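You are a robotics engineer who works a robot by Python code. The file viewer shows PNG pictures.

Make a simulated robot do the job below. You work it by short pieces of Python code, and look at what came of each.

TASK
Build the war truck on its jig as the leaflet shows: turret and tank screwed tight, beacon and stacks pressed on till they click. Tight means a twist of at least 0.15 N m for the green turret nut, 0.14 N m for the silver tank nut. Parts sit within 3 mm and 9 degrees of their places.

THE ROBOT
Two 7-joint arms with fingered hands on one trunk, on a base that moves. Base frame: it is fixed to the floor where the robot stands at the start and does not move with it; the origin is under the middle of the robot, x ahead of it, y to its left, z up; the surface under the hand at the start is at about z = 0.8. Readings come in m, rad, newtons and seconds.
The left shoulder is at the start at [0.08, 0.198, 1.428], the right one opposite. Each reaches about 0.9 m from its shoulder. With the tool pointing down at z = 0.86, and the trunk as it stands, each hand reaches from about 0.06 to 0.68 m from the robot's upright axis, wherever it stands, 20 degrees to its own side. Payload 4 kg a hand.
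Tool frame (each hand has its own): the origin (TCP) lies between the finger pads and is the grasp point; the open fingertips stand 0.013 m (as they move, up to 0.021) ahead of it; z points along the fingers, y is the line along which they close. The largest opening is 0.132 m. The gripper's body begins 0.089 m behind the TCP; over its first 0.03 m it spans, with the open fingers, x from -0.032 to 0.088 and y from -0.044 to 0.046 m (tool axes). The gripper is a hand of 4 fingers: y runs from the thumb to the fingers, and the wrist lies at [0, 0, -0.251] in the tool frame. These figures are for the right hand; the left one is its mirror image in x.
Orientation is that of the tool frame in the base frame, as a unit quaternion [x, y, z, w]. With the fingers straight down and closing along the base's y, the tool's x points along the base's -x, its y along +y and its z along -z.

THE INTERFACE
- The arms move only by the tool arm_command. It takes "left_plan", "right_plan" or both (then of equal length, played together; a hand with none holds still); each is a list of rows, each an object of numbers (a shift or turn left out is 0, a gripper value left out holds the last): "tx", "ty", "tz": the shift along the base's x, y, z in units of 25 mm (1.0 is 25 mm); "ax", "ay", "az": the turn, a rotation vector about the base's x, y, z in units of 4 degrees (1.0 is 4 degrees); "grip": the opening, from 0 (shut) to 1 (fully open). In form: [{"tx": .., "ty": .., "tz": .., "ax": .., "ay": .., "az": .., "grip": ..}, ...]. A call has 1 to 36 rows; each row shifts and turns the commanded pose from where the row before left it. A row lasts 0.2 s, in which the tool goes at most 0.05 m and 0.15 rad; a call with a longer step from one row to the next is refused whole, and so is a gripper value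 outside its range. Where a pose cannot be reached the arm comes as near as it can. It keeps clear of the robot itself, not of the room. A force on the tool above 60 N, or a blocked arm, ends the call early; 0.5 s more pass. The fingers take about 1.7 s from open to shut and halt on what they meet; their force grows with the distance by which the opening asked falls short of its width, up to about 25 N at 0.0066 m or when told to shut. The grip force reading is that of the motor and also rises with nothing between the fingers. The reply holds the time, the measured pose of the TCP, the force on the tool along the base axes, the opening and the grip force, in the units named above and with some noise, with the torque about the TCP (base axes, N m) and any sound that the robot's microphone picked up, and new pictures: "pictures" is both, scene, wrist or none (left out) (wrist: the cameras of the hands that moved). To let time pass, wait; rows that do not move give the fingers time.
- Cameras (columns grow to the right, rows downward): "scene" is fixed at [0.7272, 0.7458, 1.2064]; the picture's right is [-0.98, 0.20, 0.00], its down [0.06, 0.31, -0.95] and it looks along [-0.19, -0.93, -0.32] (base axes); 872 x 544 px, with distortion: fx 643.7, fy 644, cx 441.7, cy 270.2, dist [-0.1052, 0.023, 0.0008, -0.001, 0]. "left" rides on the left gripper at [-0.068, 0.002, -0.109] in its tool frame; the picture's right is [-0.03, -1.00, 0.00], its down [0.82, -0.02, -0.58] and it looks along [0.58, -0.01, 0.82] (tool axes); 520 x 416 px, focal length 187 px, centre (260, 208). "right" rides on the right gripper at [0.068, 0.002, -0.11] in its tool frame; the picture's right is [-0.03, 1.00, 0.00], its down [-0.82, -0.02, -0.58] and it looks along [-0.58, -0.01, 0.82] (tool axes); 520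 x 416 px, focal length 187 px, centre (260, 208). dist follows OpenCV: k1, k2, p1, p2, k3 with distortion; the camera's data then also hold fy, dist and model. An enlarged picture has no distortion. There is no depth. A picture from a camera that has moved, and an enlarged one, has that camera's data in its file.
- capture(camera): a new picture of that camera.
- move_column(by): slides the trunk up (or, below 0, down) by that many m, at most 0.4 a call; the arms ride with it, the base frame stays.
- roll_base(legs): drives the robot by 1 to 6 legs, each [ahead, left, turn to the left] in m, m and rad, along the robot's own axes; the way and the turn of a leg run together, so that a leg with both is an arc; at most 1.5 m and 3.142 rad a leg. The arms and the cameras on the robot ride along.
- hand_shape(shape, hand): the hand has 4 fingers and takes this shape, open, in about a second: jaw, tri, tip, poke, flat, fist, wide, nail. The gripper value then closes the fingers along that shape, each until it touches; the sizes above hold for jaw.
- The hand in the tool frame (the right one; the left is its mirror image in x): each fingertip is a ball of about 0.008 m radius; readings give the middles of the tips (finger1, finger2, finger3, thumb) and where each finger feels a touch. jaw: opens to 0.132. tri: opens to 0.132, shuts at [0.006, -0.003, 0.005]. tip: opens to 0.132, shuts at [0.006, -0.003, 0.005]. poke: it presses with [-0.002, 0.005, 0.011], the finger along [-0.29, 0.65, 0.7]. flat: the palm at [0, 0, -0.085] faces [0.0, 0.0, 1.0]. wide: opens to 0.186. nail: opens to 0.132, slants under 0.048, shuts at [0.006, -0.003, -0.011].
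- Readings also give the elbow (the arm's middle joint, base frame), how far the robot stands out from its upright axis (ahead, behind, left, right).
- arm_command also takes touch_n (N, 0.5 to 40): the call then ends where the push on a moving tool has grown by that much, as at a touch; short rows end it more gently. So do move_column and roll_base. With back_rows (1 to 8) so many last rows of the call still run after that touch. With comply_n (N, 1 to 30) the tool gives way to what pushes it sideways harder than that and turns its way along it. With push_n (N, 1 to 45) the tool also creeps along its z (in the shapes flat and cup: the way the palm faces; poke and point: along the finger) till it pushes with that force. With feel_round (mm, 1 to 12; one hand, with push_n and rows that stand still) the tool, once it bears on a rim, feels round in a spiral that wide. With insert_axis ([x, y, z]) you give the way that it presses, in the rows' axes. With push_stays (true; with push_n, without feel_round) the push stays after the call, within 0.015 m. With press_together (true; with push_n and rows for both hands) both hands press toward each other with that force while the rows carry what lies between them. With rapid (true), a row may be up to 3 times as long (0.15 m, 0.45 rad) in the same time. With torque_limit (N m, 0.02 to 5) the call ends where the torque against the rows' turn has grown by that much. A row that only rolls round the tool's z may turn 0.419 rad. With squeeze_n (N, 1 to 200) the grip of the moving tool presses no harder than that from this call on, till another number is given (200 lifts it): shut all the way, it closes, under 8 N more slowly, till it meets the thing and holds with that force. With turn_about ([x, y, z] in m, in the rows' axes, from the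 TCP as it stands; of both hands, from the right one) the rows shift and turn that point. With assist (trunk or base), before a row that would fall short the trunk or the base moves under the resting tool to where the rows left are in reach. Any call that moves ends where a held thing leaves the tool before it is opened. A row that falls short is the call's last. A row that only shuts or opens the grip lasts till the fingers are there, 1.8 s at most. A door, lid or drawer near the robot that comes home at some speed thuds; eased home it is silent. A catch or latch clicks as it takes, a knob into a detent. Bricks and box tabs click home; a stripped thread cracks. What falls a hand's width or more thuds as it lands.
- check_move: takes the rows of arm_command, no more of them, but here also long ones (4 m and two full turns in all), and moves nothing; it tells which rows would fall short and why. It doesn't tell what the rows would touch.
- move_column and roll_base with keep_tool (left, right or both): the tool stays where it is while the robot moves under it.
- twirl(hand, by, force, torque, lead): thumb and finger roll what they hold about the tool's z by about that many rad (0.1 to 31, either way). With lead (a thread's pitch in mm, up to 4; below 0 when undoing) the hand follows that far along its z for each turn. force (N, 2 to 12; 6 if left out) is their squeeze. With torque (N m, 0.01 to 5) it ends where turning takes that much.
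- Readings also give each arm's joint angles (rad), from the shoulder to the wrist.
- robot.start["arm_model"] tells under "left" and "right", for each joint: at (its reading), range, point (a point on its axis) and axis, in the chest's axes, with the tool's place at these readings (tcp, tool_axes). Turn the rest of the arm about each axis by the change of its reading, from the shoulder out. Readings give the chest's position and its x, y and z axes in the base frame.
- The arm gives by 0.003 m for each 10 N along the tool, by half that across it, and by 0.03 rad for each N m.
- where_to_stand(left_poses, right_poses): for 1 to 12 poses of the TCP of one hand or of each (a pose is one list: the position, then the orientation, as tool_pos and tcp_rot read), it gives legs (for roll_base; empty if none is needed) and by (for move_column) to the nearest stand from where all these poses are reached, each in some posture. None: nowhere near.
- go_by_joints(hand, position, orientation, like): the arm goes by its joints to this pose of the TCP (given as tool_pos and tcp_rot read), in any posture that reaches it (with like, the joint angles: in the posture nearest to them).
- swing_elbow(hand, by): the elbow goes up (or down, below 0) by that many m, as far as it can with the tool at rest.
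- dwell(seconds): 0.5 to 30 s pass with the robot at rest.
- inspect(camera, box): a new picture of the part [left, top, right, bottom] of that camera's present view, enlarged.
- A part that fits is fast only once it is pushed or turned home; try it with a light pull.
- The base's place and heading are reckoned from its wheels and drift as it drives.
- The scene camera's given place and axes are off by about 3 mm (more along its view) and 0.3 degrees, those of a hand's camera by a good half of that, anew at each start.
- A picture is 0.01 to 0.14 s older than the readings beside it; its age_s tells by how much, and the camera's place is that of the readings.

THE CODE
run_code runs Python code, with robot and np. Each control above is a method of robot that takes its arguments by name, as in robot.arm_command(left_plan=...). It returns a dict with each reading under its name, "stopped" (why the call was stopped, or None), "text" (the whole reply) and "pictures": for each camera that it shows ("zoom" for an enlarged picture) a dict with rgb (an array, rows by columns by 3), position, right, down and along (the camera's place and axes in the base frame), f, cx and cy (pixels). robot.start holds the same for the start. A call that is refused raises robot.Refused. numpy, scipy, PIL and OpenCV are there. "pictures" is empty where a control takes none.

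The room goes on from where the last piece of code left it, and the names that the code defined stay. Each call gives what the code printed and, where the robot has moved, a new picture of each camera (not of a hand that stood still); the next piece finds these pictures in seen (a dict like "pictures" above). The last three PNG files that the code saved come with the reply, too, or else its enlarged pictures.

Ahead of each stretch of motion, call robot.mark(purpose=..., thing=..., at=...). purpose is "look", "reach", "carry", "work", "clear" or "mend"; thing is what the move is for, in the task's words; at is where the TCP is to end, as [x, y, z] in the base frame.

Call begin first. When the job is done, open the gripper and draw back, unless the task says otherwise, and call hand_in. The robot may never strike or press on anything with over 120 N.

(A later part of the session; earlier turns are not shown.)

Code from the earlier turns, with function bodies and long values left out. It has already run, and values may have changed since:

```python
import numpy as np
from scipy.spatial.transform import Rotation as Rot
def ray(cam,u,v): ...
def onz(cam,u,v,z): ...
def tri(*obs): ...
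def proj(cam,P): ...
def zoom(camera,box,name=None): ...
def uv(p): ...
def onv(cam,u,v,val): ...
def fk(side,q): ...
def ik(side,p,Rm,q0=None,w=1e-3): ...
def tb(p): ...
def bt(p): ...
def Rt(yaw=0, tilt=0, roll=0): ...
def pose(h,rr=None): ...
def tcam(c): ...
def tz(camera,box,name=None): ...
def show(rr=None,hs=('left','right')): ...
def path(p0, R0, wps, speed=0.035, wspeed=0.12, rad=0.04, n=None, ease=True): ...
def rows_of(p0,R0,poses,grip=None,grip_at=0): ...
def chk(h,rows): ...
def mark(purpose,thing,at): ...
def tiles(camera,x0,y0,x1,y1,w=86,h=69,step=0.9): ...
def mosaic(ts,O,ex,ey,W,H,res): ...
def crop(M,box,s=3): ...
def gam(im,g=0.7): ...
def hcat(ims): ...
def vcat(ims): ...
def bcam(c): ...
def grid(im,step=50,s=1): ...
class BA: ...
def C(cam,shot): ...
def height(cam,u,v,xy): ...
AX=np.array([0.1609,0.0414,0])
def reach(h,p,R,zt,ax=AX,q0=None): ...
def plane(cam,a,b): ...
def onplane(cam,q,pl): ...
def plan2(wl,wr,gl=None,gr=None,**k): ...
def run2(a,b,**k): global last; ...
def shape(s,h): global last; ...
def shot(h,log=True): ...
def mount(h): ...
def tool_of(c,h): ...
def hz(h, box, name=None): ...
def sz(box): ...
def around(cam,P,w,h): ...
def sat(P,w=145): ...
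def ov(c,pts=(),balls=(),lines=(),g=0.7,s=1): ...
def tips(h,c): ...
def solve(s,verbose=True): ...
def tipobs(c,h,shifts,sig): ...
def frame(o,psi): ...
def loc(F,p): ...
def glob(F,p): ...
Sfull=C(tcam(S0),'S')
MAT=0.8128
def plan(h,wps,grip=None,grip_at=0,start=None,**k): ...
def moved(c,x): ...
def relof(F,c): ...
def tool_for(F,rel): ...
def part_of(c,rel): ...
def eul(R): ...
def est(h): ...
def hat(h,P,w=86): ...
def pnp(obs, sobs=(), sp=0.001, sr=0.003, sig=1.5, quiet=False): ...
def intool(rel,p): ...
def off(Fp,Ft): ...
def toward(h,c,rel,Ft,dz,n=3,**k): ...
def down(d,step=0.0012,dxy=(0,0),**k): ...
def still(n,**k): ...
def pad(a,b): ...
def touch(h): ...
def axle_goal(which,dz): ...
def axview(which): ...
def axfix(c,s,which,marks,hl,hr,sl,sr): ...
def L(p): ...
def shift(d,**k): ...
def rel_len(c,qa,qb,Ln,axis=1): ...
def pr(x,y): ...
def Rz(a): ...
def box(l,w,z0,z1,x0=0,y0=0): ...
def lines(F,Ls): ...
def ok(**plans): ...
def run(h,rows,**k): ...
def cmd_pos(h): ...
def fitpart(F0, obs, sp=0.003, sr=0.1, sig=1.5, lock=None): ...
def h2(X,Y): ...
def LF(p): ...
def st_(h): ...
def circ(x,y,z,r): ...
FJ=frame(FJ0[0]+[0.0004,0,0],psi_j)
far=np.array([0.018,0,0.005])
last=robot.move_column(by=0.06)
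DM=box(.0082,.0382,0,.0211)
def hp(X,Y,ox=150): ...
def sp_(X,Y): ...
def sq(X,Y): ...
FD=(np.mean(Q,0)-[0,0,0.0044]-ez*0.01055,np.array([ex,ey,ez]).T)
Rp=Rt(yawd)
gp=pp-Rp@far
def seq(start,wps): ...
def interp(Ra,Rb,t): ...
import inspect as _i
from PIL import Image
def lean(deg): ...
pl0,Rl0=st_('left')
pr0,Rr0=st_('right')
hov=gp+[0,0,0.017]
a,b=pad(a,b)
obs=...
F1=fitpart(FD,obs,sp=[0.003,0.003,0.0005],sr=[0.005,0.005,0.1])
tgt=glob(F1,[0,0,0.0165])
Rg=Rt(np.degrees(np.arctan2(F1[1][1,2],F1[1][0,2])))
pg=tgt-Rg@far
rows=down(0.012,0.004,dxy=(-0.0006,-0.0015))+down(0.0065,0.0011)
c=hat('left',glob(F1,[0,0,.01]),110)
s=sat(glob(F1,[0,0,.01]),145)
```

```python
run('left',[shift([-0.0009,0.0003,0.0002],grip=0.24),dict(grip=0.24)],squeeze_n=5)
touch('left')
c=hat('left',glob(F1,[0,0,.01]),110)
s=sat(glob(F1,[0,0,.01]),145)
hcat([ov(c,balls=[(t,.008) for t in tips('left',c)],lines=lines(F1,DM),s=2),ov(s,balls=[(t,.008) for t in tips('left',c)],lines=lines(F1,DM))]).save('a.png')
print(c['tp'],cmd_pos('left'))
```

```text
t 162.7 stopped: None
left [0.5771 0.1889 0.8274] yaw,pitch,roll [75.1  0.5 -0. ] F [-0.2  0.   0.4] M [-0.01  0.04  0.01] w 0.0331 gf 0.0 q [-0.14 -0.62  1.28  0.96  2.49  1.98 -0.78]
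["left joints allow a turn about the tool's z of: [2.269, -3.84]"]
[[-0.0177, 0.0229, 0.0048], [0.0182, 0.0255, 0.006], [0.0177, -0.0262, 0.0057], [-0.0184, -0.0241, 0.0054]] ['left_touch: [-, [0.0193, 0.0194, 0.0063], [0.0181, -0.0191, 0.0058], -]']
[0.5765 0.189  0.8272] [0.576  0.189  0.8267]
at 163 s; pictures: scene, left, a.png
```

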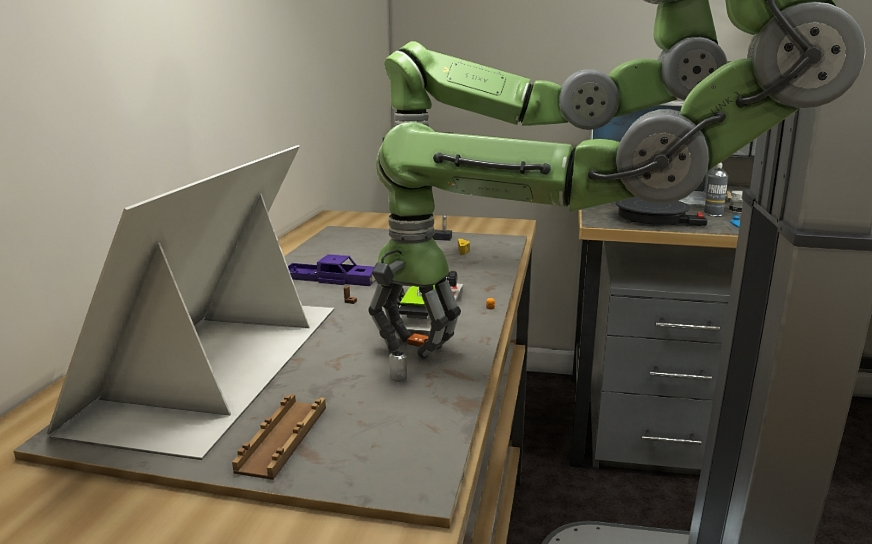

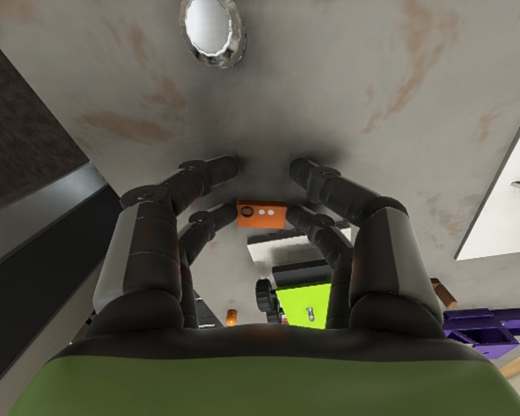

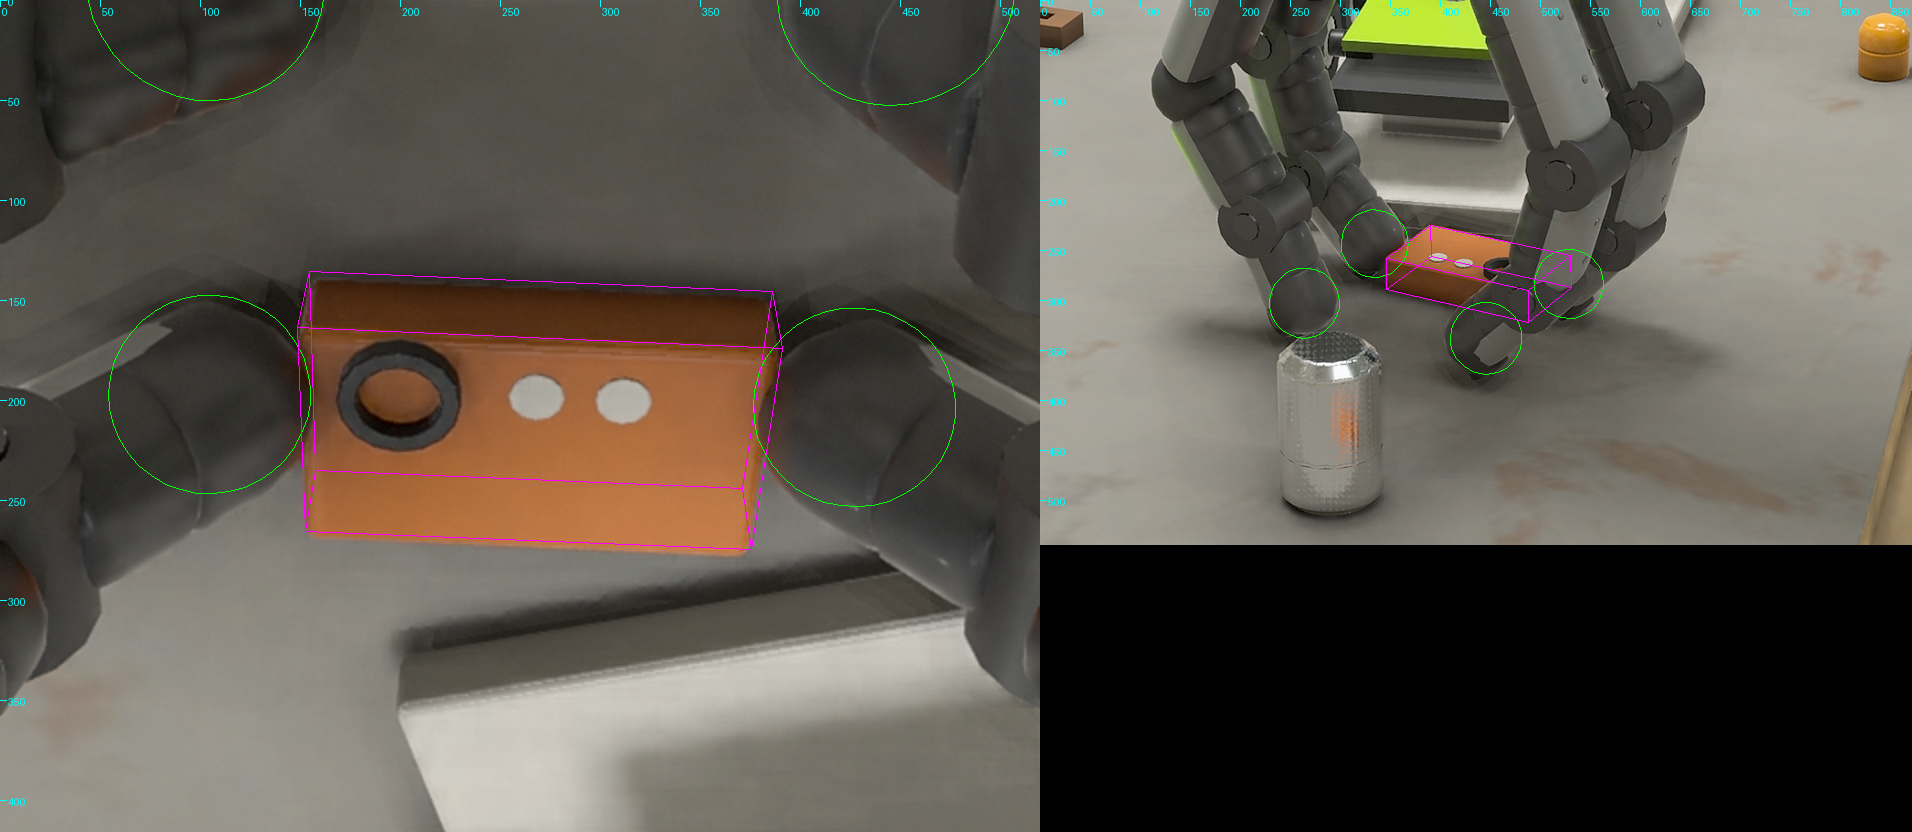

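```python
def handpts(h,b,bi=None,pair='far'):
    # spheres (centre in tool frame, radius) of the hand; b: ball y of the pinch pair, bi: of the idle pair
    sx=1 if h=='right' else -1   # camera side
    S=[]
    for side in('near','far'):
        x=0.018*sx*(1 if side=='near' else -1);bb=b if (side==pair or bi is None) else bi
        for sy in(1,-1):
            J=[(np.array([x,sy*bb,0.005]),0.008),(np.array([x,sy*(bb+0.0145),-0.007]),0.0105),(np.array([x,sy*(bb+0.025),-0.036]),0.0115),(np.array([x,sy*0.036,-0.089]),0.012)]
            for (p,r),(q,r2) in zip(J[:-1],J[1:]):
                for t in np.linspace(0,1,7): S.append((p+(q-p)*t,r+(r2-r)*t))
            S.append((np.array([x,sy*(bb+0.003),0.0125]),0.002))
    for x in np.linspace(-0.027,0.083,8):
        for y in np.linspace(-0.041,0.041,7):
            for z in(-0.094,-0.114): S.append((np.array([x*sx,y,z]),0.005))
    for z in np.linspace(-0.13,-0.3,8): S.append((np.array([0,0,z]),0.045))
    return S
def obox(F,x0,x1,y0,y1,z0,z1,name): return (F,np.array([x0,y0,z0]),np.array([x1,y1,z1]),name)
I3=(np.zeros(3),np.eye(3))
TRUCK=[obox(FJ,-.127,.067,-.024,.024,-.02,.0,'chassis'),obox(FJ,-.127,.002,-.022,.022,0,.0095,'floor'),obox(FJ,-.05,.002,-.022,.022,0,.02,'cabwalls'),obox(FJ,-.034,-.026,-.004,.004,0,.0504,'post'),obox(FJ,-.086,-.081,-.0025,.0025,0,.0182,'stud'),obox(FJ,.007,.04,-.015,.015,0,.0343,'engine'),obox(I3,.555,.642,-.066,.141,MAT,.8226,'jig')]
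for ax in(.0197,-.070,-.1013):
    for sy in(1,-1): TRUCK.append(obox(FJ,ax-.015,ax+.015,min(sy*.029,sy*.04),max(sy*.029,sy*.04),-.0133,.0167,'wheel'))
NUT=obox(I3,.5677,.5897,.261,.283,MAT,.8472,'tanknut')
def clear(S,p,R,obs,n=3):
    Pw=np.array([p+R@q for q,r in S]);rr=np.array([r for q,r in S]);out=[]
    for F,lo,hi,name in obs:
        l=(Pw-F[0])@F[1];d=np.linalg.norm(np.maximum(np.maximum(lo-l,l-hi),0),axis=1)-rr;i=d.argmin();out.append((round(d[i]*1000,1),name,(S[i][0]*1000).round().tolist()))
    return sorted(out)[:n]
S=handpts('left',0.026,0.024)
obs=[(c,(-4.3,19.1,21.1),None,(149,166)),(c,(-4.3,-19.1,21.1),None,(389,178)),(c,(-4.3,-19.1,0),None,(375,278)),(c,(-4.3,19.1,0),None,(152,269)),(c,(4.3,19.1,21.1),None,(156,139)),(c,(4.3,-19.1,21.1),None,(386,149))]
F2=fitpart(F1,obs,sp=[0.003,0.003,0.0005],sr=[0.005,0.005,0.1]);relD=relof(F2,c)
pinch=np.array([0.018,-0.0003,0.0058]);pl=loc(F2,c['tp']+c['tR']@pinch);print('pinch in part',pl)
for Ec in [(0.55,0.215),(0.535,0.22),(0.525,0.225)]:
  for th in(50,58,65):
    E=np.array([*Ec,MAT]);pin0=F2[1]@(pl-[0.0044,0,0]);R50=lean(th)@c['tR']
    p90=E+lean(90)@pin0-R50@pinch;p50=E+lean(th)@pin0-R50@pinch
    print(Ec,th,clear(S,p90,R50,TRUCK,2),clear(S,p50,R50,[NUT],1),'mat',round(min((p90+R50@q)[2]-r for q,r in S)-MAT,4))
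print(onz(Sfull,450,515,MAT),onz(Sfull,527,237,MAT))
Image.new('RGB',(8,8)).save('a.png')
```

```text
fit res [-0.1  1.4  1.8  0.3 -0.2  0.5  0.3 -0.3 -1.  -1.1 -0.7 -0.6]
pinch in part [-0.0047  0.0004  0.0158]
(0.55, 0.215) 50 [(np.float64(10.6), 'floor', [18.0, -44.0, -62.0]), (np.float64(13.4), 'wheel', [18.0, -38.0, -80.0])] [(np.float64(21.1), 'tanknut', [-18.0, -27.0, 12.0])] mat 0.0082
(0.55, 0.215) 58 [(np.float64(1.3), 'floor', [18.0, -44.0, -62.0]), (np.float64(1.6), 'wheel', [18.0, -38.0, -80.0])] [(np.float64(27.9), 'tanknut', [-18.0, -27.0, 12.0])] mat 0.0081
(0.55, 0.215) 65 [(np.float64(-8.8), 'wheel', [18.0, -38.0, -80.0]), (np.float64(-6.0), 'floor', [18.0, -44.0, -62.0])] [(np.float64(34.0), 'tanknut', [-18.0, -27.0, 12.0])] mat 0.0081
(0.535, 0.22) 50 [(np.float64(16.5), 'floor', [18.0, -44.0, -62.0]), (np.float64(16.6), 'wheel', [18.0, -38.0, -80.0])] [(np.float64(16.4), 'tanknut', [-18.0, -27.0, 12.0])] mat 0.0082
(0.535, 0.22) 58 [(np.float64(5.2), 'wheel', [18.0, -38.0, -80.0]), (np.float64(9.4), 'floor', [18.0, -44.0, -62.0])] [(np.float64(23.3), 'tanknut', [-18.0, -27.0, 12.0])] mat 0.0081
(0.535, 0.22) 65 [(np.float64(-2.9), 'wheel', [18.0, -38.0, -80.0]), (np.float64(5.5), 'floor', [18.0, -44.0, -62.0])] [(np.float64(29.5), 'tanknut', [-18.0, -27.0, 12.0])] mat 0.0081
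(0.525, 0.225) 50 [(np.float64(22.1), 'wheel', [18.0, -38.0, -80.0]), (np.float64(24.9), 'floor', [18.0, -44.0, -62.0])] [(np.float64(14.4), 'tanknut', [-18.0, -27.0, 12.0])] mat 0.0082
(0.525, 0.225) 58 [(np.float64(12.7), 'wheel', [18.0, -38.0, -80.0]), (np.float64(19.4), 'floor', [18.0, -44.0, -62.0])] [(np.float64(21.3), 'tanknut', [-18.0, -27.0, 12.0])] mat 0.0081
(0.525, 0.225) 65 [(np.float64(7.4), 'wheel', [18.0, -38.0, -80.0]), (np.float64(16.5), 'floor', [18.0, -44.0, -62.0])] [(np.float64(27.5), 'tanknut', [-18.0, -27.0, 12.0])] mat 0.0081
[0.4643 0.5136 0.8128] [ 0.4712 -0.4241  0.8128]
at 163 s; pictures: a.png
```

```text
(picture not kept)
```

```python
E=np.array([0.523,0.222,MAT]);th=56
R56=lean(th)@c['tR'];p56=E+lean(th)@pin0-R56@pinch
p0=cmd_pos('left');R0=c['tR']
# path of the pinch point
pp0=p0+R0@pinch;pp1=p56+R56@pinch+[0,0,0.004]
ps=path(pp0,R0,[(pp0+[0,0,0.016],lean(6)@R0),(pp1+[0,0,0.010],lean(46)@R0),(pp1,R56)],speed=0.014,wspeed=0.11,rad=0.012)
poses=[(p-R@pinch,R) for p,R in ps]
print(len(poses),min(clear(S,p,R,TRUCK+[NUT],1)[0][:2] for p,R in poses),min(min(glob((p+R@relD[0],R@relD[1]),q)[2] for l in DM for q in l) for p,R in poses[1:])-MAT)
mark('mend','dashboard',p56)
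run('left',rows_of(p0,R0,poses))
touch('left')
c=hat('left',E+[0,0,0.012],110);Fp=part_of(c,relD)
s=sat(E+[0,0,0.012],145)
hcat([ov(c,balls=[(t,.008) for t in tips('left',c)],lines=lines(Fp,DM),s=2),ov(s,balls=[(t,.008) for t in tips('left',c)],lines=lines(Fp,DM))]).save('a.png')
print(c['tp'],cmd_pos('left'),p56)
```

```text
11 (np.float64(14.2), 'jig') 0.0038457676041400157
t 165.4 stopped: None
left [0.527  0.2295 0.8531] yaw,pitch,roll [ 81.7 -11.9  55.1] F [ 0.4 -0.2 -1. ] M [0.03 0.   0.  ] w 0.0329 gf 0.0 q [-0.74 -0.66  1.27  0.73  1.45  2.29 -0.36]
["left joints allow a turn about the tool's z of: [2.793, -3.84]"]
[[-0.0179, 0.024, 0.0051], [0.0177, 0.0248, 0.0044], [0.0183, -0.0256, 0.0046], [-0.0184, -0.0241, 0.0054]] ['left_touch: [-, [0.0184, 0.0204, 0.007], [0.018, -0.0198, 0.0058], -]']
[0.5265 0.2305 0.853 ] [0.5248 0.2287 0.8527] [0.5244 0.2285 0.8492]
at 166 s; pictures: scene, left, a.png
```

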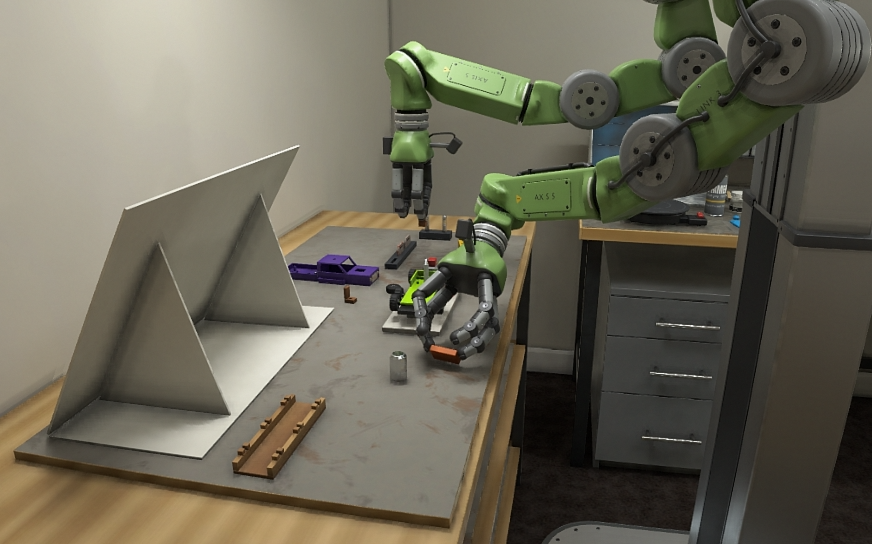

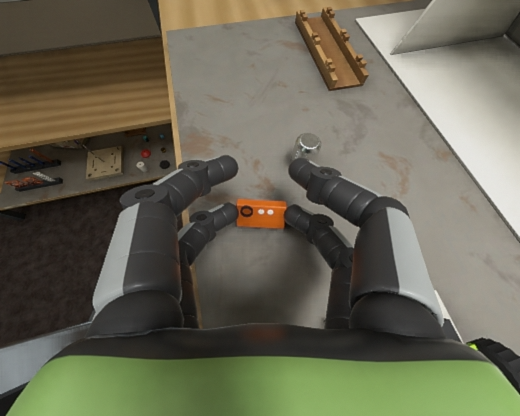

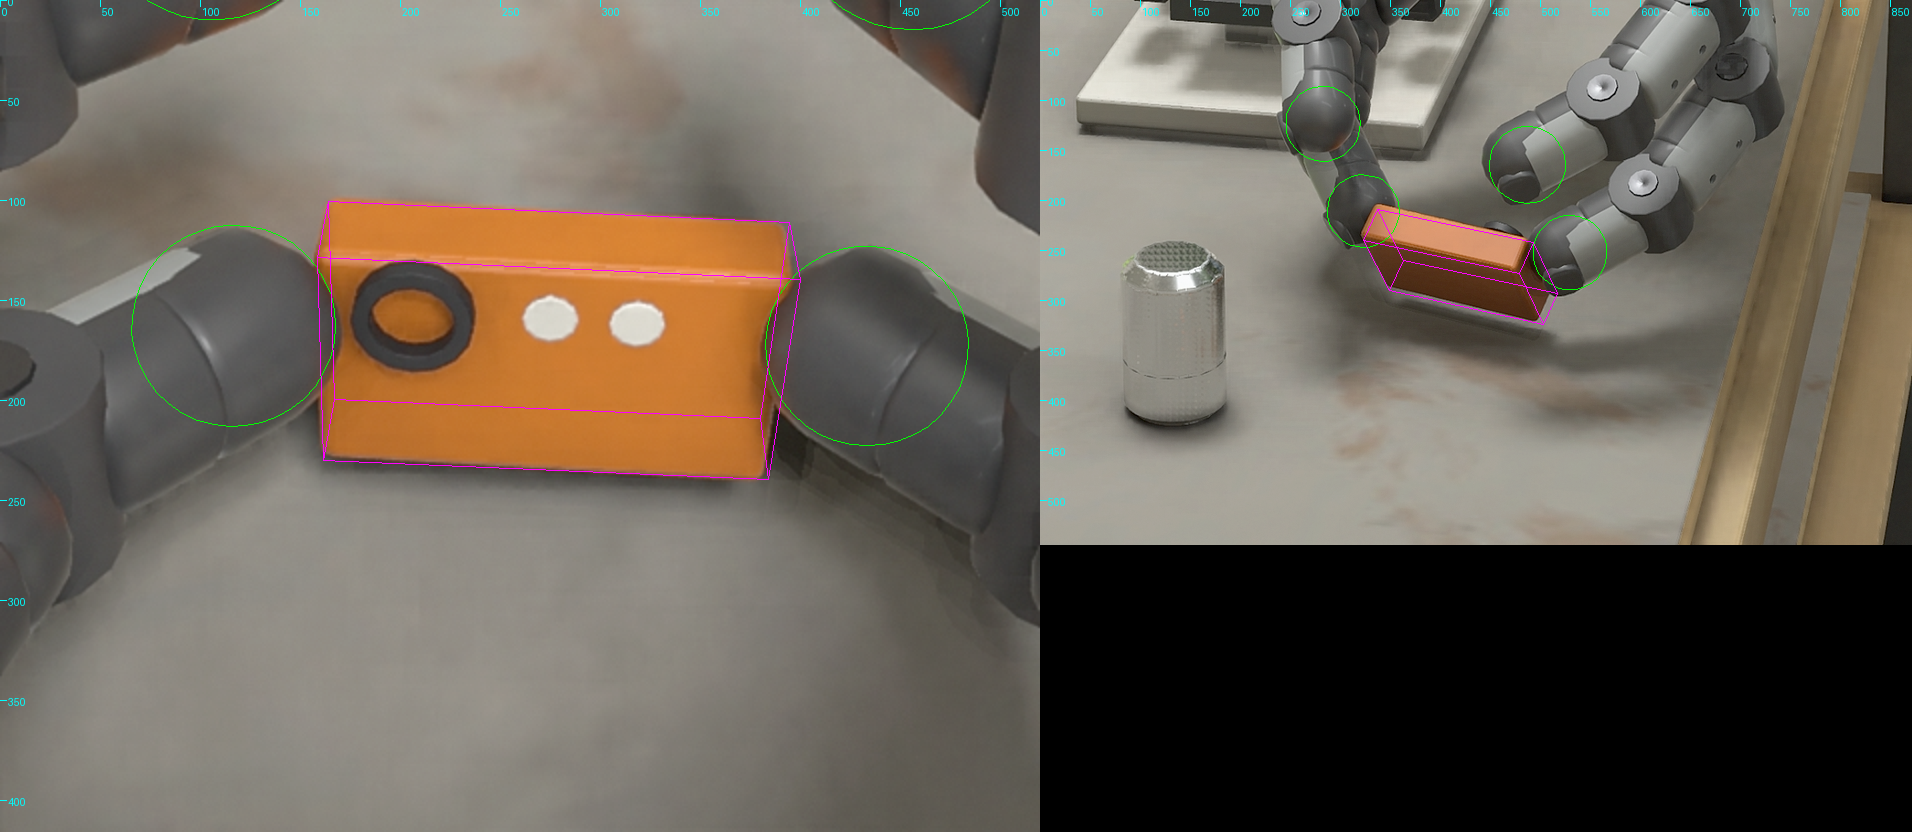

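```python
run('left',down(0.003,0.0015)+down(0.004,0.0007),touch_n=1.5)
print(cmd_pos('left'))
Fz=bt(last['left_wrist_force'])[2]
r0=lean(56)@pin0
arc=[lean(a)@pin0 for a in np.linspace(56,91,8)]
rows=[shift(b-a+np.array([0,0,-0.0005 if (i==0 and Fz<2.5) else 0])) for i,(a,b) in enumerate(zip(arc[:-1],arc[1:]))]
if last['stopped']:
    run('left',rows)
touch('left')
c=hat('left',E+[0,0,0.012],110);Fp=part_of(c,relD)
s=sat(E+[0,0,0.012],145)
hcat([ov(c,balls=[(t,.008) for t in tips('left',c)],s=2),ov(s,balls=[(t,.008) for t in tips('left',c)])]).save('a.png')
print(c['tp'],cmd_pos('left'),p56)
```

```text
t 167.3 stopped: stopped in row 6 (left hand): the force on the tool changed by as much as was asked; the commanded pose now lies on the row's line, as far along as the tool got
left [0.526  0.2292 0.8489] yaw,pitch,roll [ 81.6 -12.   54.9] F [0.9 0.4 0.6] M [-0.02 -0.01 -0.01] w 0.0327 gf 0.1 q [-0.74 -0.65  1.28  0.7   1.46  2.27 -0.34]
["left joints allow a turn about the tool's z of: [2.793, -3.84]", "stopped in row 6 (left hand): the force on the tool changed by as much as was asked; the commanded pose now lies on the row's line, as far along as the tool got"]
[0.5248 0.2287 0.8485]
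t 169.1 stopped: None
left [0.5218 0.2187 0.8453] yaw,pitch,roll [ 81.6 -12.   54.9] F [-0.9  1.   0.8] M [ 0.01 -0.01  0.  ] w 0.032 gf 0.1 q [-0.77 -0.62  1.26  0.68  1.46  2.3  -0.33]
["left joints allow a turn about the tool's z of: [2.967, -3.84]"]
[[-0.0179, 0.024, 0.0051], [0.0175, 0.0227, 0.0052], [0.0183, -0.0241, 0.0045], [-0.0184, -0.0241, 0.0054]] []
[0.5223 0.2191 0.8455] [0.5221 0.218  0.8456] [0.5244 0.2285 0.8492]
at 169 s; pictures: scene, left, a.png
```

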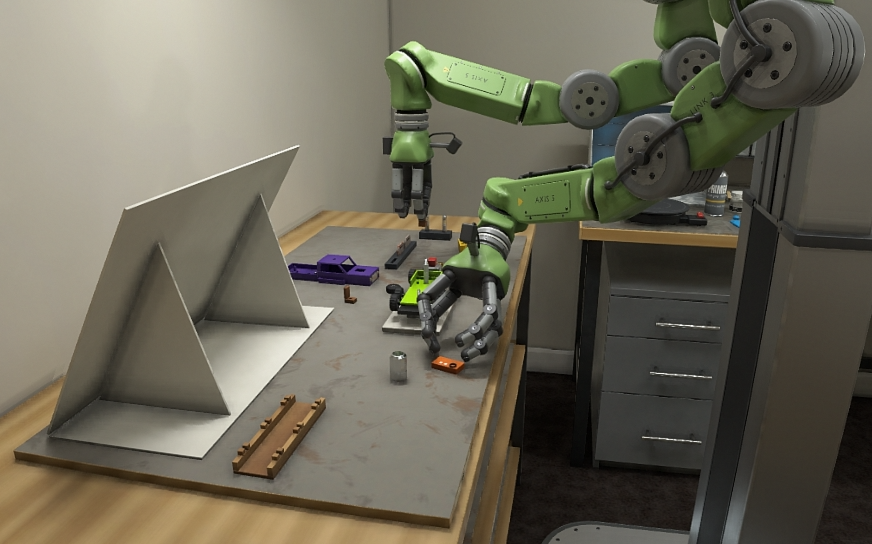

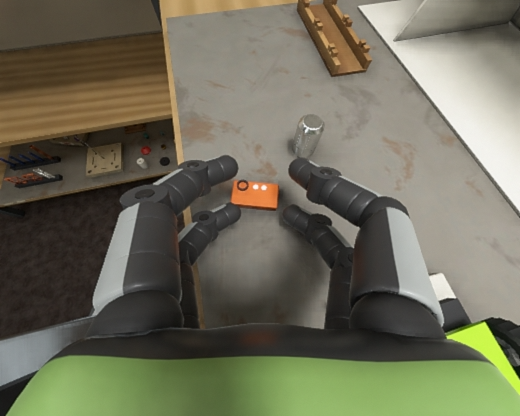

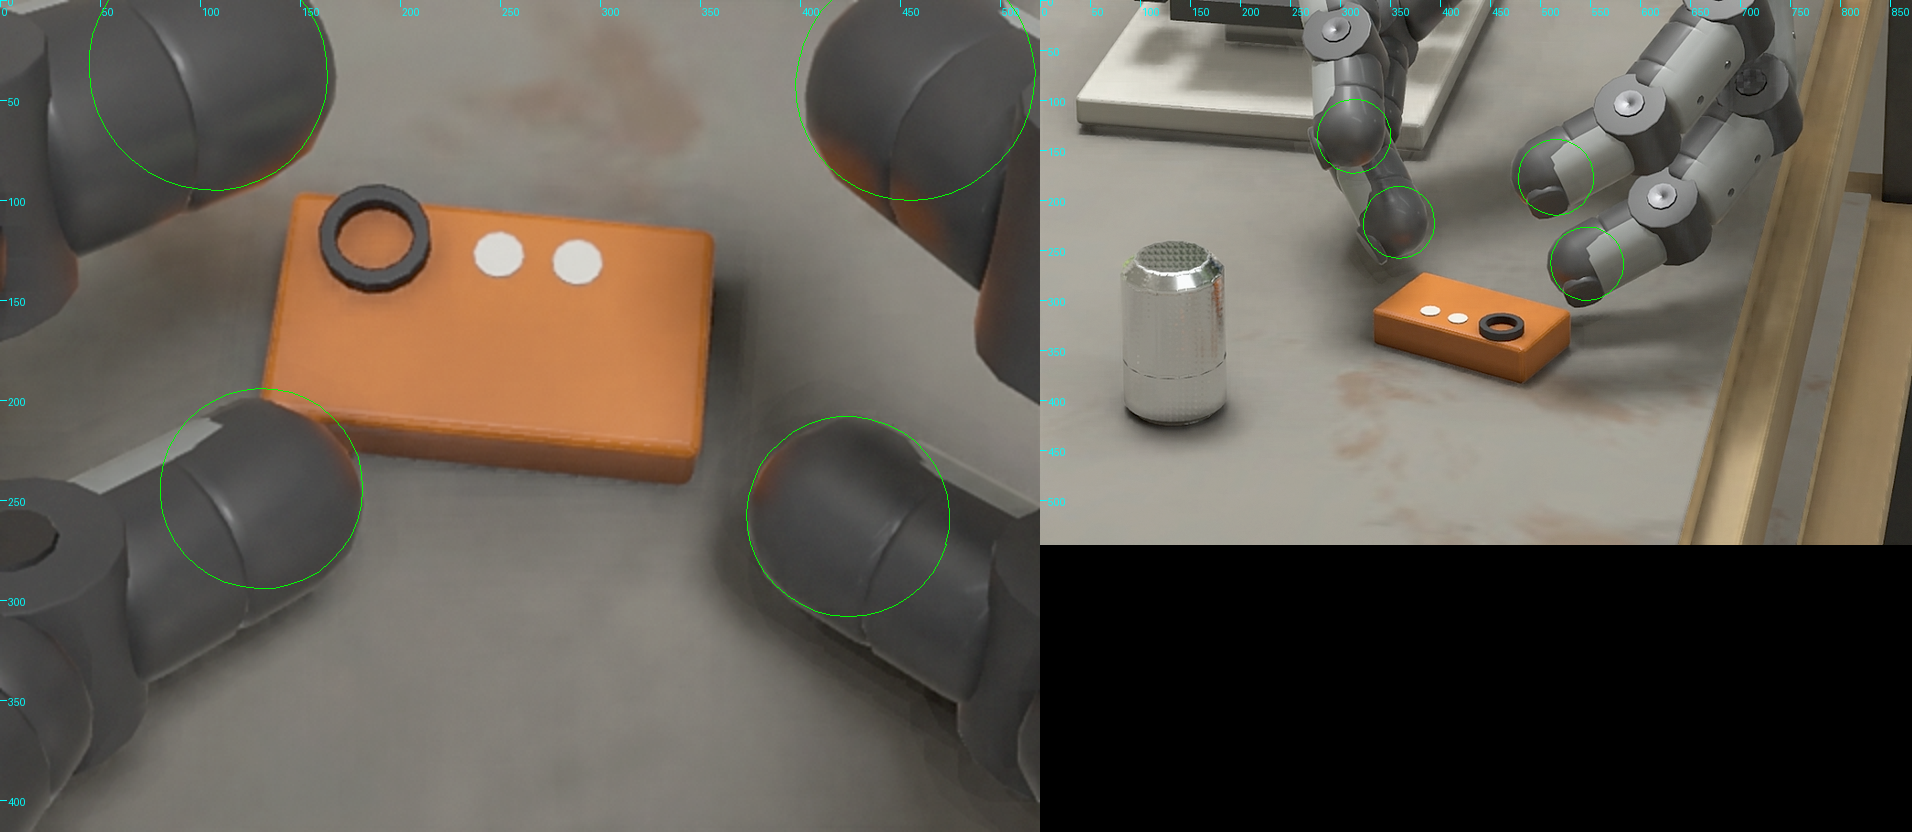

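```python
obs=[(c,(-4.3,19.1,21.1),None,(146,96)),(c,(-4.3,-19.1,21.1),None,(358,116)),(c,(-4.3,-19.1,0),None,(349,226)),(c,(4.3,-19.1,0),None,(346,242)),(c,(-4.3,19.1,0),(-4.3,19.1,21.1),(131,196)),
 (s,(-4.3,-19.1,0),None,(383,272)),(s,(-4.3,-19.1,21.1),None,(334,309)),(s,(4.3,-19.1,21.1),None,(335,344)),(s,(4.3,19.1,21.1),None,(483,383)),(s,(-4.3,19.1,0),None,(530,310)),(s,(4.3,19.1,0),None,(530,344))]
F3=fitpart((np.array([0.522,0.222,F2[0][2]]),F2[1]),obs,sp=[0.01,0.01,0.0005],sr=[0.005,0.005,0.3])
yaw3=np.degrees(np.arctan2(F3[1][1,2],F3[1][0,2]));print(F3[0],yaw3)
print('tray',[onz(Sfull,*q,MAT).round(3) for q in[(234,470),(275,478),(325,410),(288,403)]])
Rp=Rt(yaw3);tgt=glob(F3,[0,0,0.015]);tgt[2]=MAT+0.0088;pg=tgt-Rp@pinch
p0,R0=st_('left')
def leanto(az,deg):
    # hand leaning toward azimuth az (deg, table), camera on the upper side
    d=np.array([np.cos(np.radians(az)),np.sin(np.radians(az)),0]);return Rot.from_rotvec(np.cross([0,0,1],d)*np.radians(deg)).as_matrix()@Rt(az-180)
for Ec in[(0.52,0.23),(0.55,0.22),(0.60,0.20),(0.65,0.2),(0.68,0.22),(0.55,0.33),(0.62,0.34),(0.68,0.33)]:
    out=[]
    for az in(150,165,180,195,210,225,240,255):
        R=leanto(az,78);p=np.array([*Ec,MAT+0.017])-R@pinch
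        rows=rows_of(p0,R0,[(pg+[0,0,.01],Rp),(pg+[0,0,.05],Rp),(p+[0,0,.04],R),(p,R)])
        t=robot.check_move(left_plan=rows)['text']
        out.append((az,'OK' if t.startswith('every') else '--',float(clear(S,p,R,TRUCK+[NUT],1)[0][0])))
    print(Ec,out)
Image.new('RGB',(8,8)).save('a.png')
```

```text
fit res [ 2.4 -1.4  3.3 -1.   4.8 -0.8  2.6  0.1 -0.8  2.2 -0.7  1.7 -0.3  1.1  0.1  5.1  2.7  5.7  0.5  5.5  2. ]
[0.5177 0.2231 0.8171] 71.06104193842137
tray [array([0.689, 0.495, 0.813]), array([0.643, 0.497, 0.813]), array([0.642, 0.365, 0.813]), array([0.691, 0.36 , 0.813])]
(0.52, 0.23) [(150, '--', 26.8), (165, '--', 30.7), (180, 'OK', 35.6), (195, 'OK', 42.4), (210, 'OK', 41.1), (225, 'OK', 28.8), (240, 'OK', 21.9), (255, 'OK', 15.3)]
(0.55, 0.22) [(150, '--', -2.4), (165, '--', 7.5), (180, 'OK', 14.2), (195, 'OK', 19.9), (210, 'OK', 14.8), (225, 'OK', 9.6), (240, 'OK', 4.7), (255, 'OK', -10.0)]
(0.6, 0.2) [(150, '--', -11.7), (165, '--', -10.6), (180, 'OK', 0.7), (195, 'OK', -1.3), (210, 'OK', -10.5), (225, 'OK', -12.0), (240, 'OK', -20.6), (255, 'OK', -31.9)]
(0.65, 0.2) [(150, '--', -9.7), (165, '--', -10.3), (180, 'OK', 3.2), (195, 'OK', -2.2), (210, 'OK', -17.9), (225, 'OK', -31.9), (240, 'OK', -30.9), (255, 'OK', -42.1)]
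(0.68, 0.22) [(150, '--', -16.5), (165, '--', -13.2), (180, 'OK', -6.8), (195, 'OK', 9.8), (210, 'OK', -13.4), (225, 'OK', -26.0), (240, 'OK', -29.0), (255, 'OK', -28.0)]
(0.55, 0.33) [(150, '--', 28.2), (165, '--', 23.7), (180, '--', 18.9), (195, '--', 9.5), (210, 'OK', -0.2), (225, 'OK', -8.4), (240, 'OK', -11.5), (255, 'OK', -11.7)]
(0.62, 0.34) [(150, '--', 17.9), (165, '--', 7.1), (180, '--', -5.2), (195, '--', -11.7), (210, 'OK', -11.8), (225, 'OK', -5.3), (240, 'OK', 0.1), (255, 'OK', -11.4)]
(0.68, 0.33) [(150, '--', 26.3), (165, '--', 15.1), (180, '--', -1.1), (195, 'OK', -11.0), (210, 'OK', -16.6), (225, 'OK', -9.0), (240, 'OK', -7.7), (255, 'OK', -28.5)]
at 169 s; pictures: scene, a.png
```

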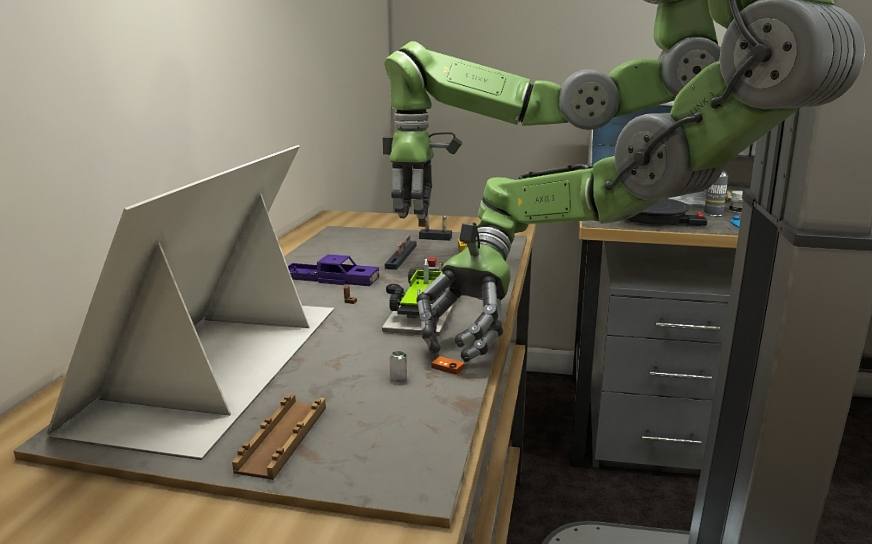

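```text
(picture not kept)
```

```python
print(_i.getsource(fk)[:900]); print(AX, last.get('chest'), [l for l in last['text'].split('\n') if l.startswith(('trunk','chest','left_elbow'))])
q0=np.array(last['left_joint angles'])
zt=1.345
for az,th in[(251,56),(251,80),(240,80),(240,85),(230,85),(240,88)]:
    R=leanto(az,th);p=np.array([0.518,0.222,MAT+0.017])-R@pinch
    q,e,pts=reach('left',p,R,zt,q0=q0)
    rows=rows_of(p0,R0,[(pg+[0,0,.01],Rp),(pg+[0,0,.02],Rp),(p,R)])
    t=robot.check_move(left_plan=rows)['text']
    print(az,th,t[:22],np.round(q,2),np.round(e,4),'mat',round(min((p+R@q_)[2]-r for q_,r in S)-MAT,4),clear(S,p,R,TRUCK+[NUT],1)[0][:2]);print(np.round(pts,3).tolist())
Image.new('RGB',(8,8)).save('a.png')
```

```text
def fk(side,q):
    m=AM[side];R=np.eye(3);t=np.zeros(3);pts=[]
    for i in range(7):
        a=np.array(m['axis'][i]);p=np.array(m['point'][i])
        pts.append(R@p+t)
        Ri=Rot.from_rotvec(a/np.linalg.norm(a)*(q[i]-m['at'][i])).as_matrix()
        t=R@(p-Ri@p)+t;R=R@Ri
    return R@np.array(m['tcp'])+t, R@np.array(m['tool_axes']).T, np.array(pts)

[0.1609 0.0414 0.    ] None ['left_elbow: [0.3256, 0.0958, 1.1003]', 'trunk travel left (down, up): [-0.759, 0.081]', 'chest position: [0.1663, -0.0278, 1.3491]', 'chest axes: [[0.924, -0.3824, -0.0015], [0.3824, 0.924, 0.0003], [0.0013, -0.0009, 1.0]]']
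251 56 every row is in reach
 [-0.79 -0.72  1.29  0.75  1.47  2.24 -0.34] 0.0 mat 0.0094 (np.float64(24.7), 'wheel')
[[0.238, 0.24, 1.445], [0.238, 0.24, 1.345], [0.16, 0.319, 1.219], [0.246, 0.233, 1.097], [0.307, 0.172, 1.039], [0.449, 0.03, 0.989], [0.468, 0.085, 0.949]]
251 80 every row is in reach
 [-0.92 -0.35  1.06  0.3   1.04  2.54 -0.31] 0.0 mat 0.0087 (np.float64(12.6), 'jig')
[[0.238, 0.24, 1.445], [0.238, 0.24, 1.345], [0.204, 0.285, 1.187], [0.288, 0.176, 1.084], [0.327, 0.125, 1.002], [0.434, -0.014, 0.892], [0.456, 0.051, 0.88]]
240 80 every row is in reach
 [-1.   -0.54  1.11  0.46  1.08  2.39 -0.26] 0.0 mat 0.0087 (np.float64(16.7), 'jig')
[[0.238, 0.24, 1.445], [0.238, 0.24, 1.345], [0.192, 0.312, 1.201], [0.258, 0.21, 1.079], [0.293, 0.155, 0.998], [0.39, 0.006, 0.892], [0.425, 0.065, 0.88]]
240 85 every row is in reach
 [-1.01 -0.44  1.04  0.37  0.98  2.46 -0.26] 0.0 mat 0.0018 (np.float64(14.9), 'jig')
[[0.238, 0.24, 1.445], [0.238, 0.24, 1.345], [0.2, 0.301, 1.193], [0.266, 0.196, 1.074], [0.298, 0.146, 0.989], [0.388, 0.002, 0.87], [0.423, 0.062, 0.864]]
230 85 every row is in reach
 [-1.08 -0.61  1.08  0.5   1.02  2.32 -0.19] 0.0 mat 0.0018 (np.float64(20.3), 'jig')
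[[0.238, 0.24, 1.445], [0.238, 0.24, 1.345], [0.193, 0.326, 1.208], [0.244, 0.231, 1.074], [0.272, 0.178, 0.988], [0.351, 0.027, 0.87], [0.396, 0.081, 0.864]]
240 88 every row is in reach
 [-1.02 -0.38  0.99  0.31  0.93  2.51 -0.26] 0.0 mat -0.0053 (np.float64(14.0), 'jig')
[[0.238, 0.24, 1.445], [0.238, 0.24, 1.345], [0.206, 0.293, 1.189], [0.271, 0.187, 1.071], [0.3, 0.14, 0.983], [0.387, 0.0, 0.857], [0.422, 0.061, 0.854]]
at 169 s; pictures: scene, a.png
```

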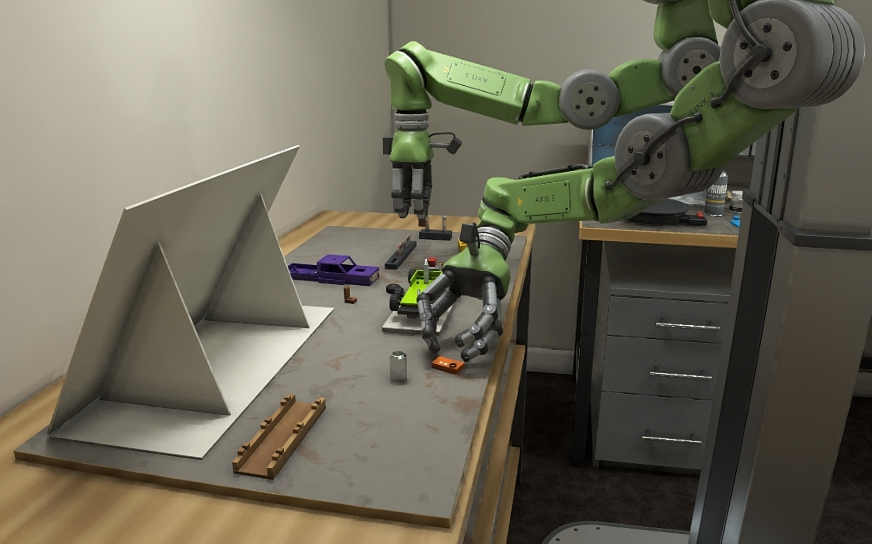

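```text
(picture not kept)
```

```python
So=handpts('left',0.0337)
def via_pinch(p0,R0,wps,pt,**k):
    ps=path(p0+R0@pt,R0,wps,**k);return [(p-R@pt,R) for p,R in ps]
p0,R0=cmd_pos('left'),c['tR']
RA=leanto(yaw3+180,52);tA=glob(F3,[0,0,0.012]);tA[2]=MAT+0.0105
poses=via_pinch(p0,R0,[(tA+[0,0,0.004]-0.005*F3[1][:,2],RA),(tA,RA)],pinch,speed=0.006,wspeed=0.05,rad=0.004)
print(len(poses),min(clear(So,p,R,TRUCK+[NUT],1)[0][:2] for p,R in poses))
mark('mend','dashboard',poses[-1][0])
run('left',[dict(grip=0.39)]+rows_of(p0,R0,poses),touch_n=3)
touch('left')
c=hat('left',glob(F3,[0,0,.01]),110)
s=sat(glob(F3,[0,0,.01]),145)
hcat([ov(c,balls=[(t,.008) for t in tips('left',c)],lines=lines(F3,DM),s=2),ov(s,balls=[(t,.008) for t in tips('left',c)],lines=lines(F3,DM))]).save('a.png')
print(c['tp'],cmd_pos('left'),loc(F3,c['tp']+c['tR']@pinch))
```

```text
6 (np.float64(10.7), 'tanknut')
t 171.3 stopped: None
left [0.5234 0.2405 0.8413] yaw,pitch,roll [ 78.  -14.8  50.5] F [ 0.7 -0.3  0.1] M [-0.01 -0.02  0.01] w 0.0512 gf 0.0 q [-0.71 -0.77  1.27  0.84  1.57  2.13 -0.32]
["left joints allow a turn about the tool's z of: [2.793, -3.665]"]
[[-0.0174, 0.0335, 0.0049], [0.0177, 0.033, 0.0064], [0.0178, -0.0327, 0.0051], [-0.0176, -0.0339, 0.0053]] []
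[0.5234 0.2406 0.8404] [0.5238 0.2407 0.8414] [-0.0056  0.0001  0.0119]
at 171 s; pictures: scene, left, a.png
```

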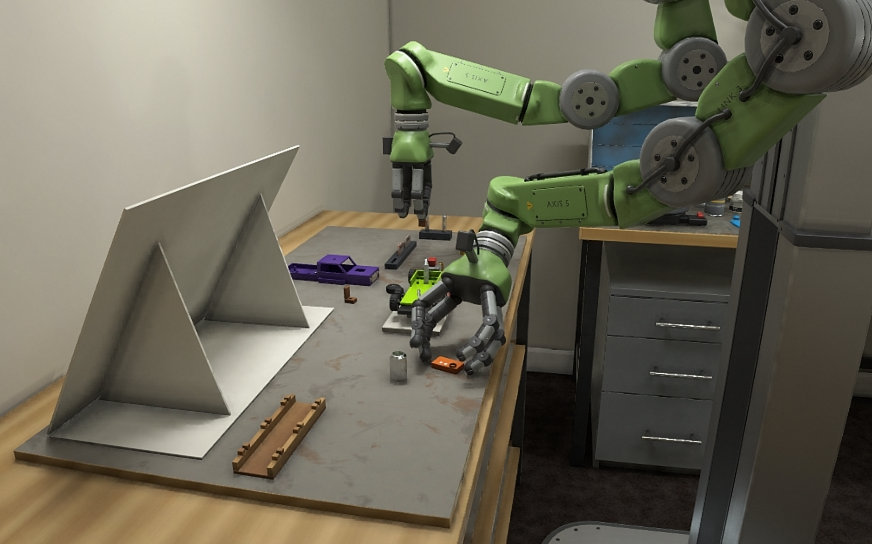

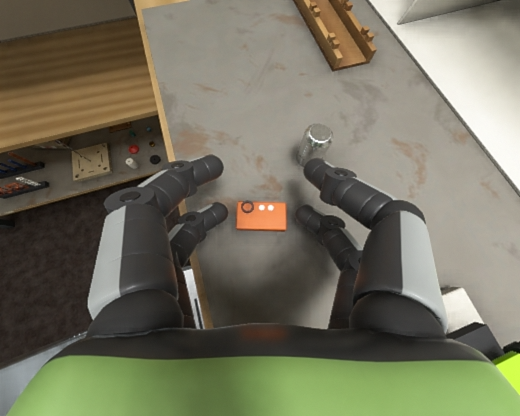

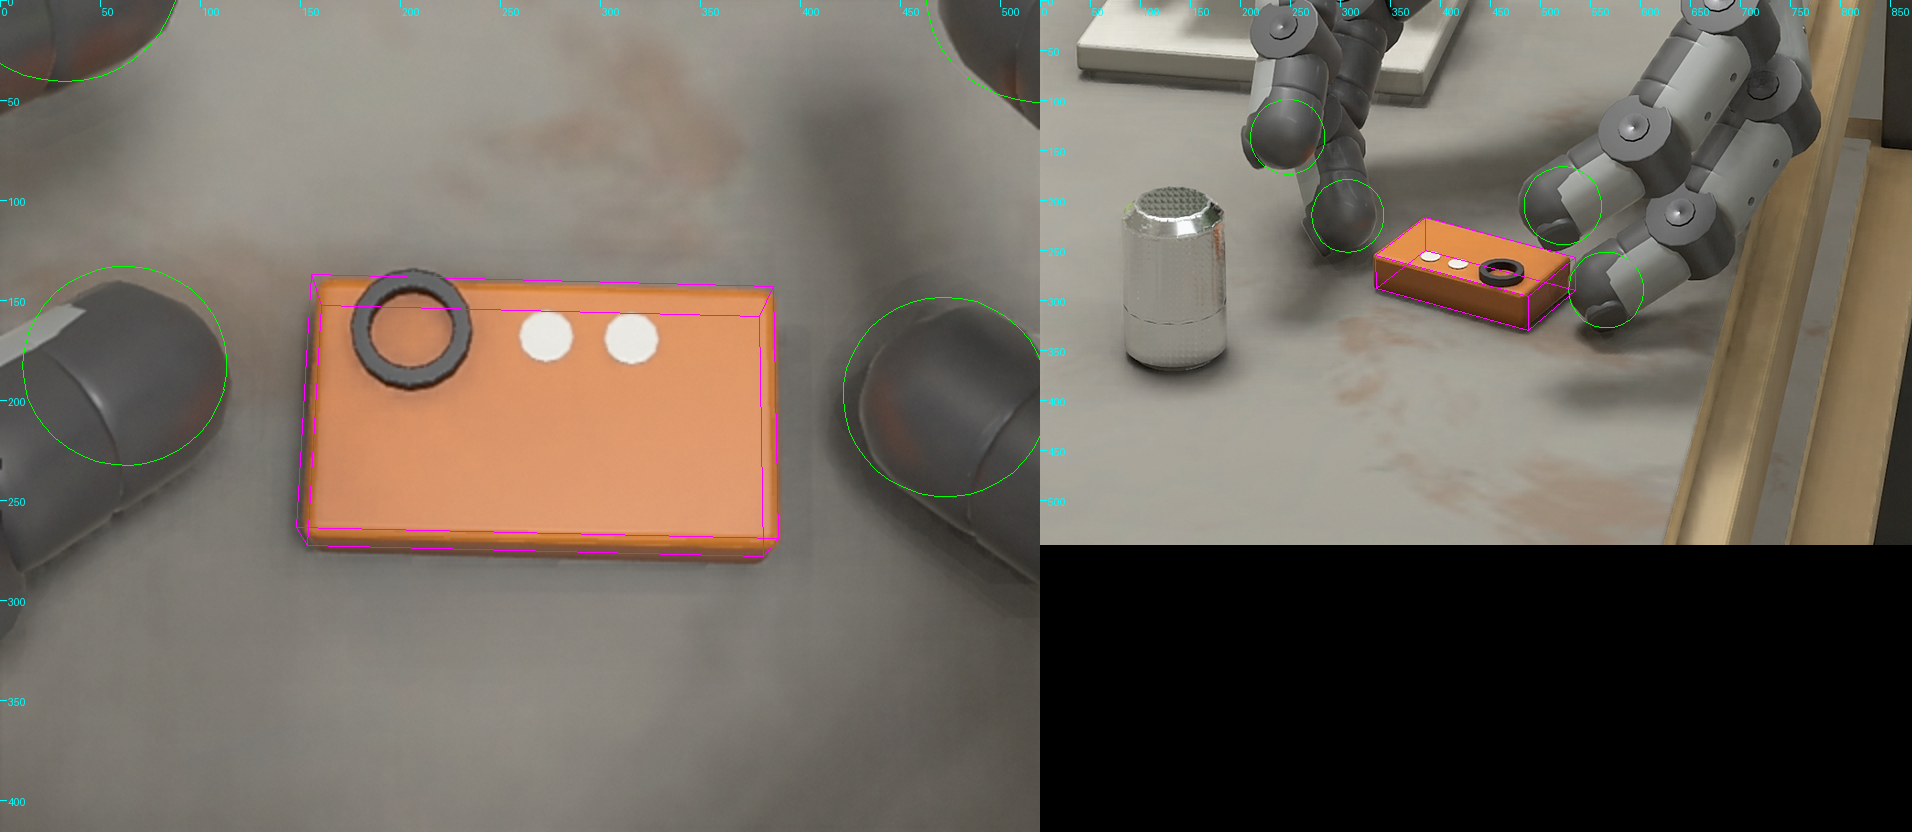

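```python
run('left',[shift([0,0,-0.0009],grip=0.25),dict(grip=0.25)],touch_n=3)
touch('left')
c=hat('left',glob(F3,[0,0,.01]),110);rel3=relof(F3,c)
p0,R0=cmd_pos('left'),c['tR'];pp=p0+R0@pinch
R1=Rz(54-yaw3)@R0;pp1=np.array([0.518,0.212,pp[2]])
poses=via_pinch(p0,R0,[(pp1,R1)],pinch,speed=0.007,wspeed=0.09)
print(len(poses),min(clear(So,p,R,TRUCK+[NUT],1)[0][:2] for p,R in poses))
mark('mend','dashboard',poses[-1][0])
run('left',rows_of(p0,R0,poses));touch('left')
c=hat('left',pp1,110);F4=part_of(c,rel3)
s=sat(pp1,145)
hcat([ov(c,balls=[(t,.008) for t in tips('left',c)],lines=lines(F4,DM),s=2),ov(s,balls=[(t,.008) for t in tips('left',c)],lines=lines(F4,DM))]).save('a.png')
print(F4)
```

```text
t 172.6 stopped: None
left [0.5241 0.2405 0.8394] yaw,pitch,roll [ 78.  -14.9  50.6] F [ 0.1  0.9 -0.9] M [0.03 0.01 0.02] w 0.0328 gf 0.0 q [-0.71 -0.77  1.27  0.84  1.58  2.12 -0.32]
["left joints allow a turn about the tool's z of: [2.793, -3.665]"]
[[-0.018, 0.0189, 0.0035], [0.0188, 0.0257, 0.0048], [0.0178, -0.0258, 0.0044], [-0.0184, -0.0225, 0.0042]] ['left_touch: [-, [0.0185, 0.0185, 0.0063], [0.0193, -0.0197, 0.006], -]']
6 (np.float64(12.5), 'tanknut')
t 174.4 stopped: None
left [0.5215 0.2182 0.8406] yaw,pitch,roll [ 65.8 -27.4  45.9] F [-0.7  0.9 -0.1] M [-0.04  0.04 -0.01] w 0.0328 gf 0.1 q [-0.84 -0.93  1.26  1.    1.63  1.94 -0.32]
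["left joints allow a turn about the tool's z of: [2.793, -3.491]"]
[[-0.0177, 0.0255, 0.0058], [0.0175, 0.026, 0.0056], [0.0184, -0.0252, 0.0058], [-0.018, -0.0243, 0.0052]] ['left_touch: [-, [0.0197, 0.0191, 0.0063], [0.0189, -0.0193, 0.0064], -]']
(array([0.5098, 0.2031, 0.8181]), array([[-0.0063, -0.8089,  0.5879],
       [-0.0025,  0.5879,  0.8089],
       [-1.    ,  0.0036, -0.0058]]))
at 174 s; pictures: scene, left, a.png
```

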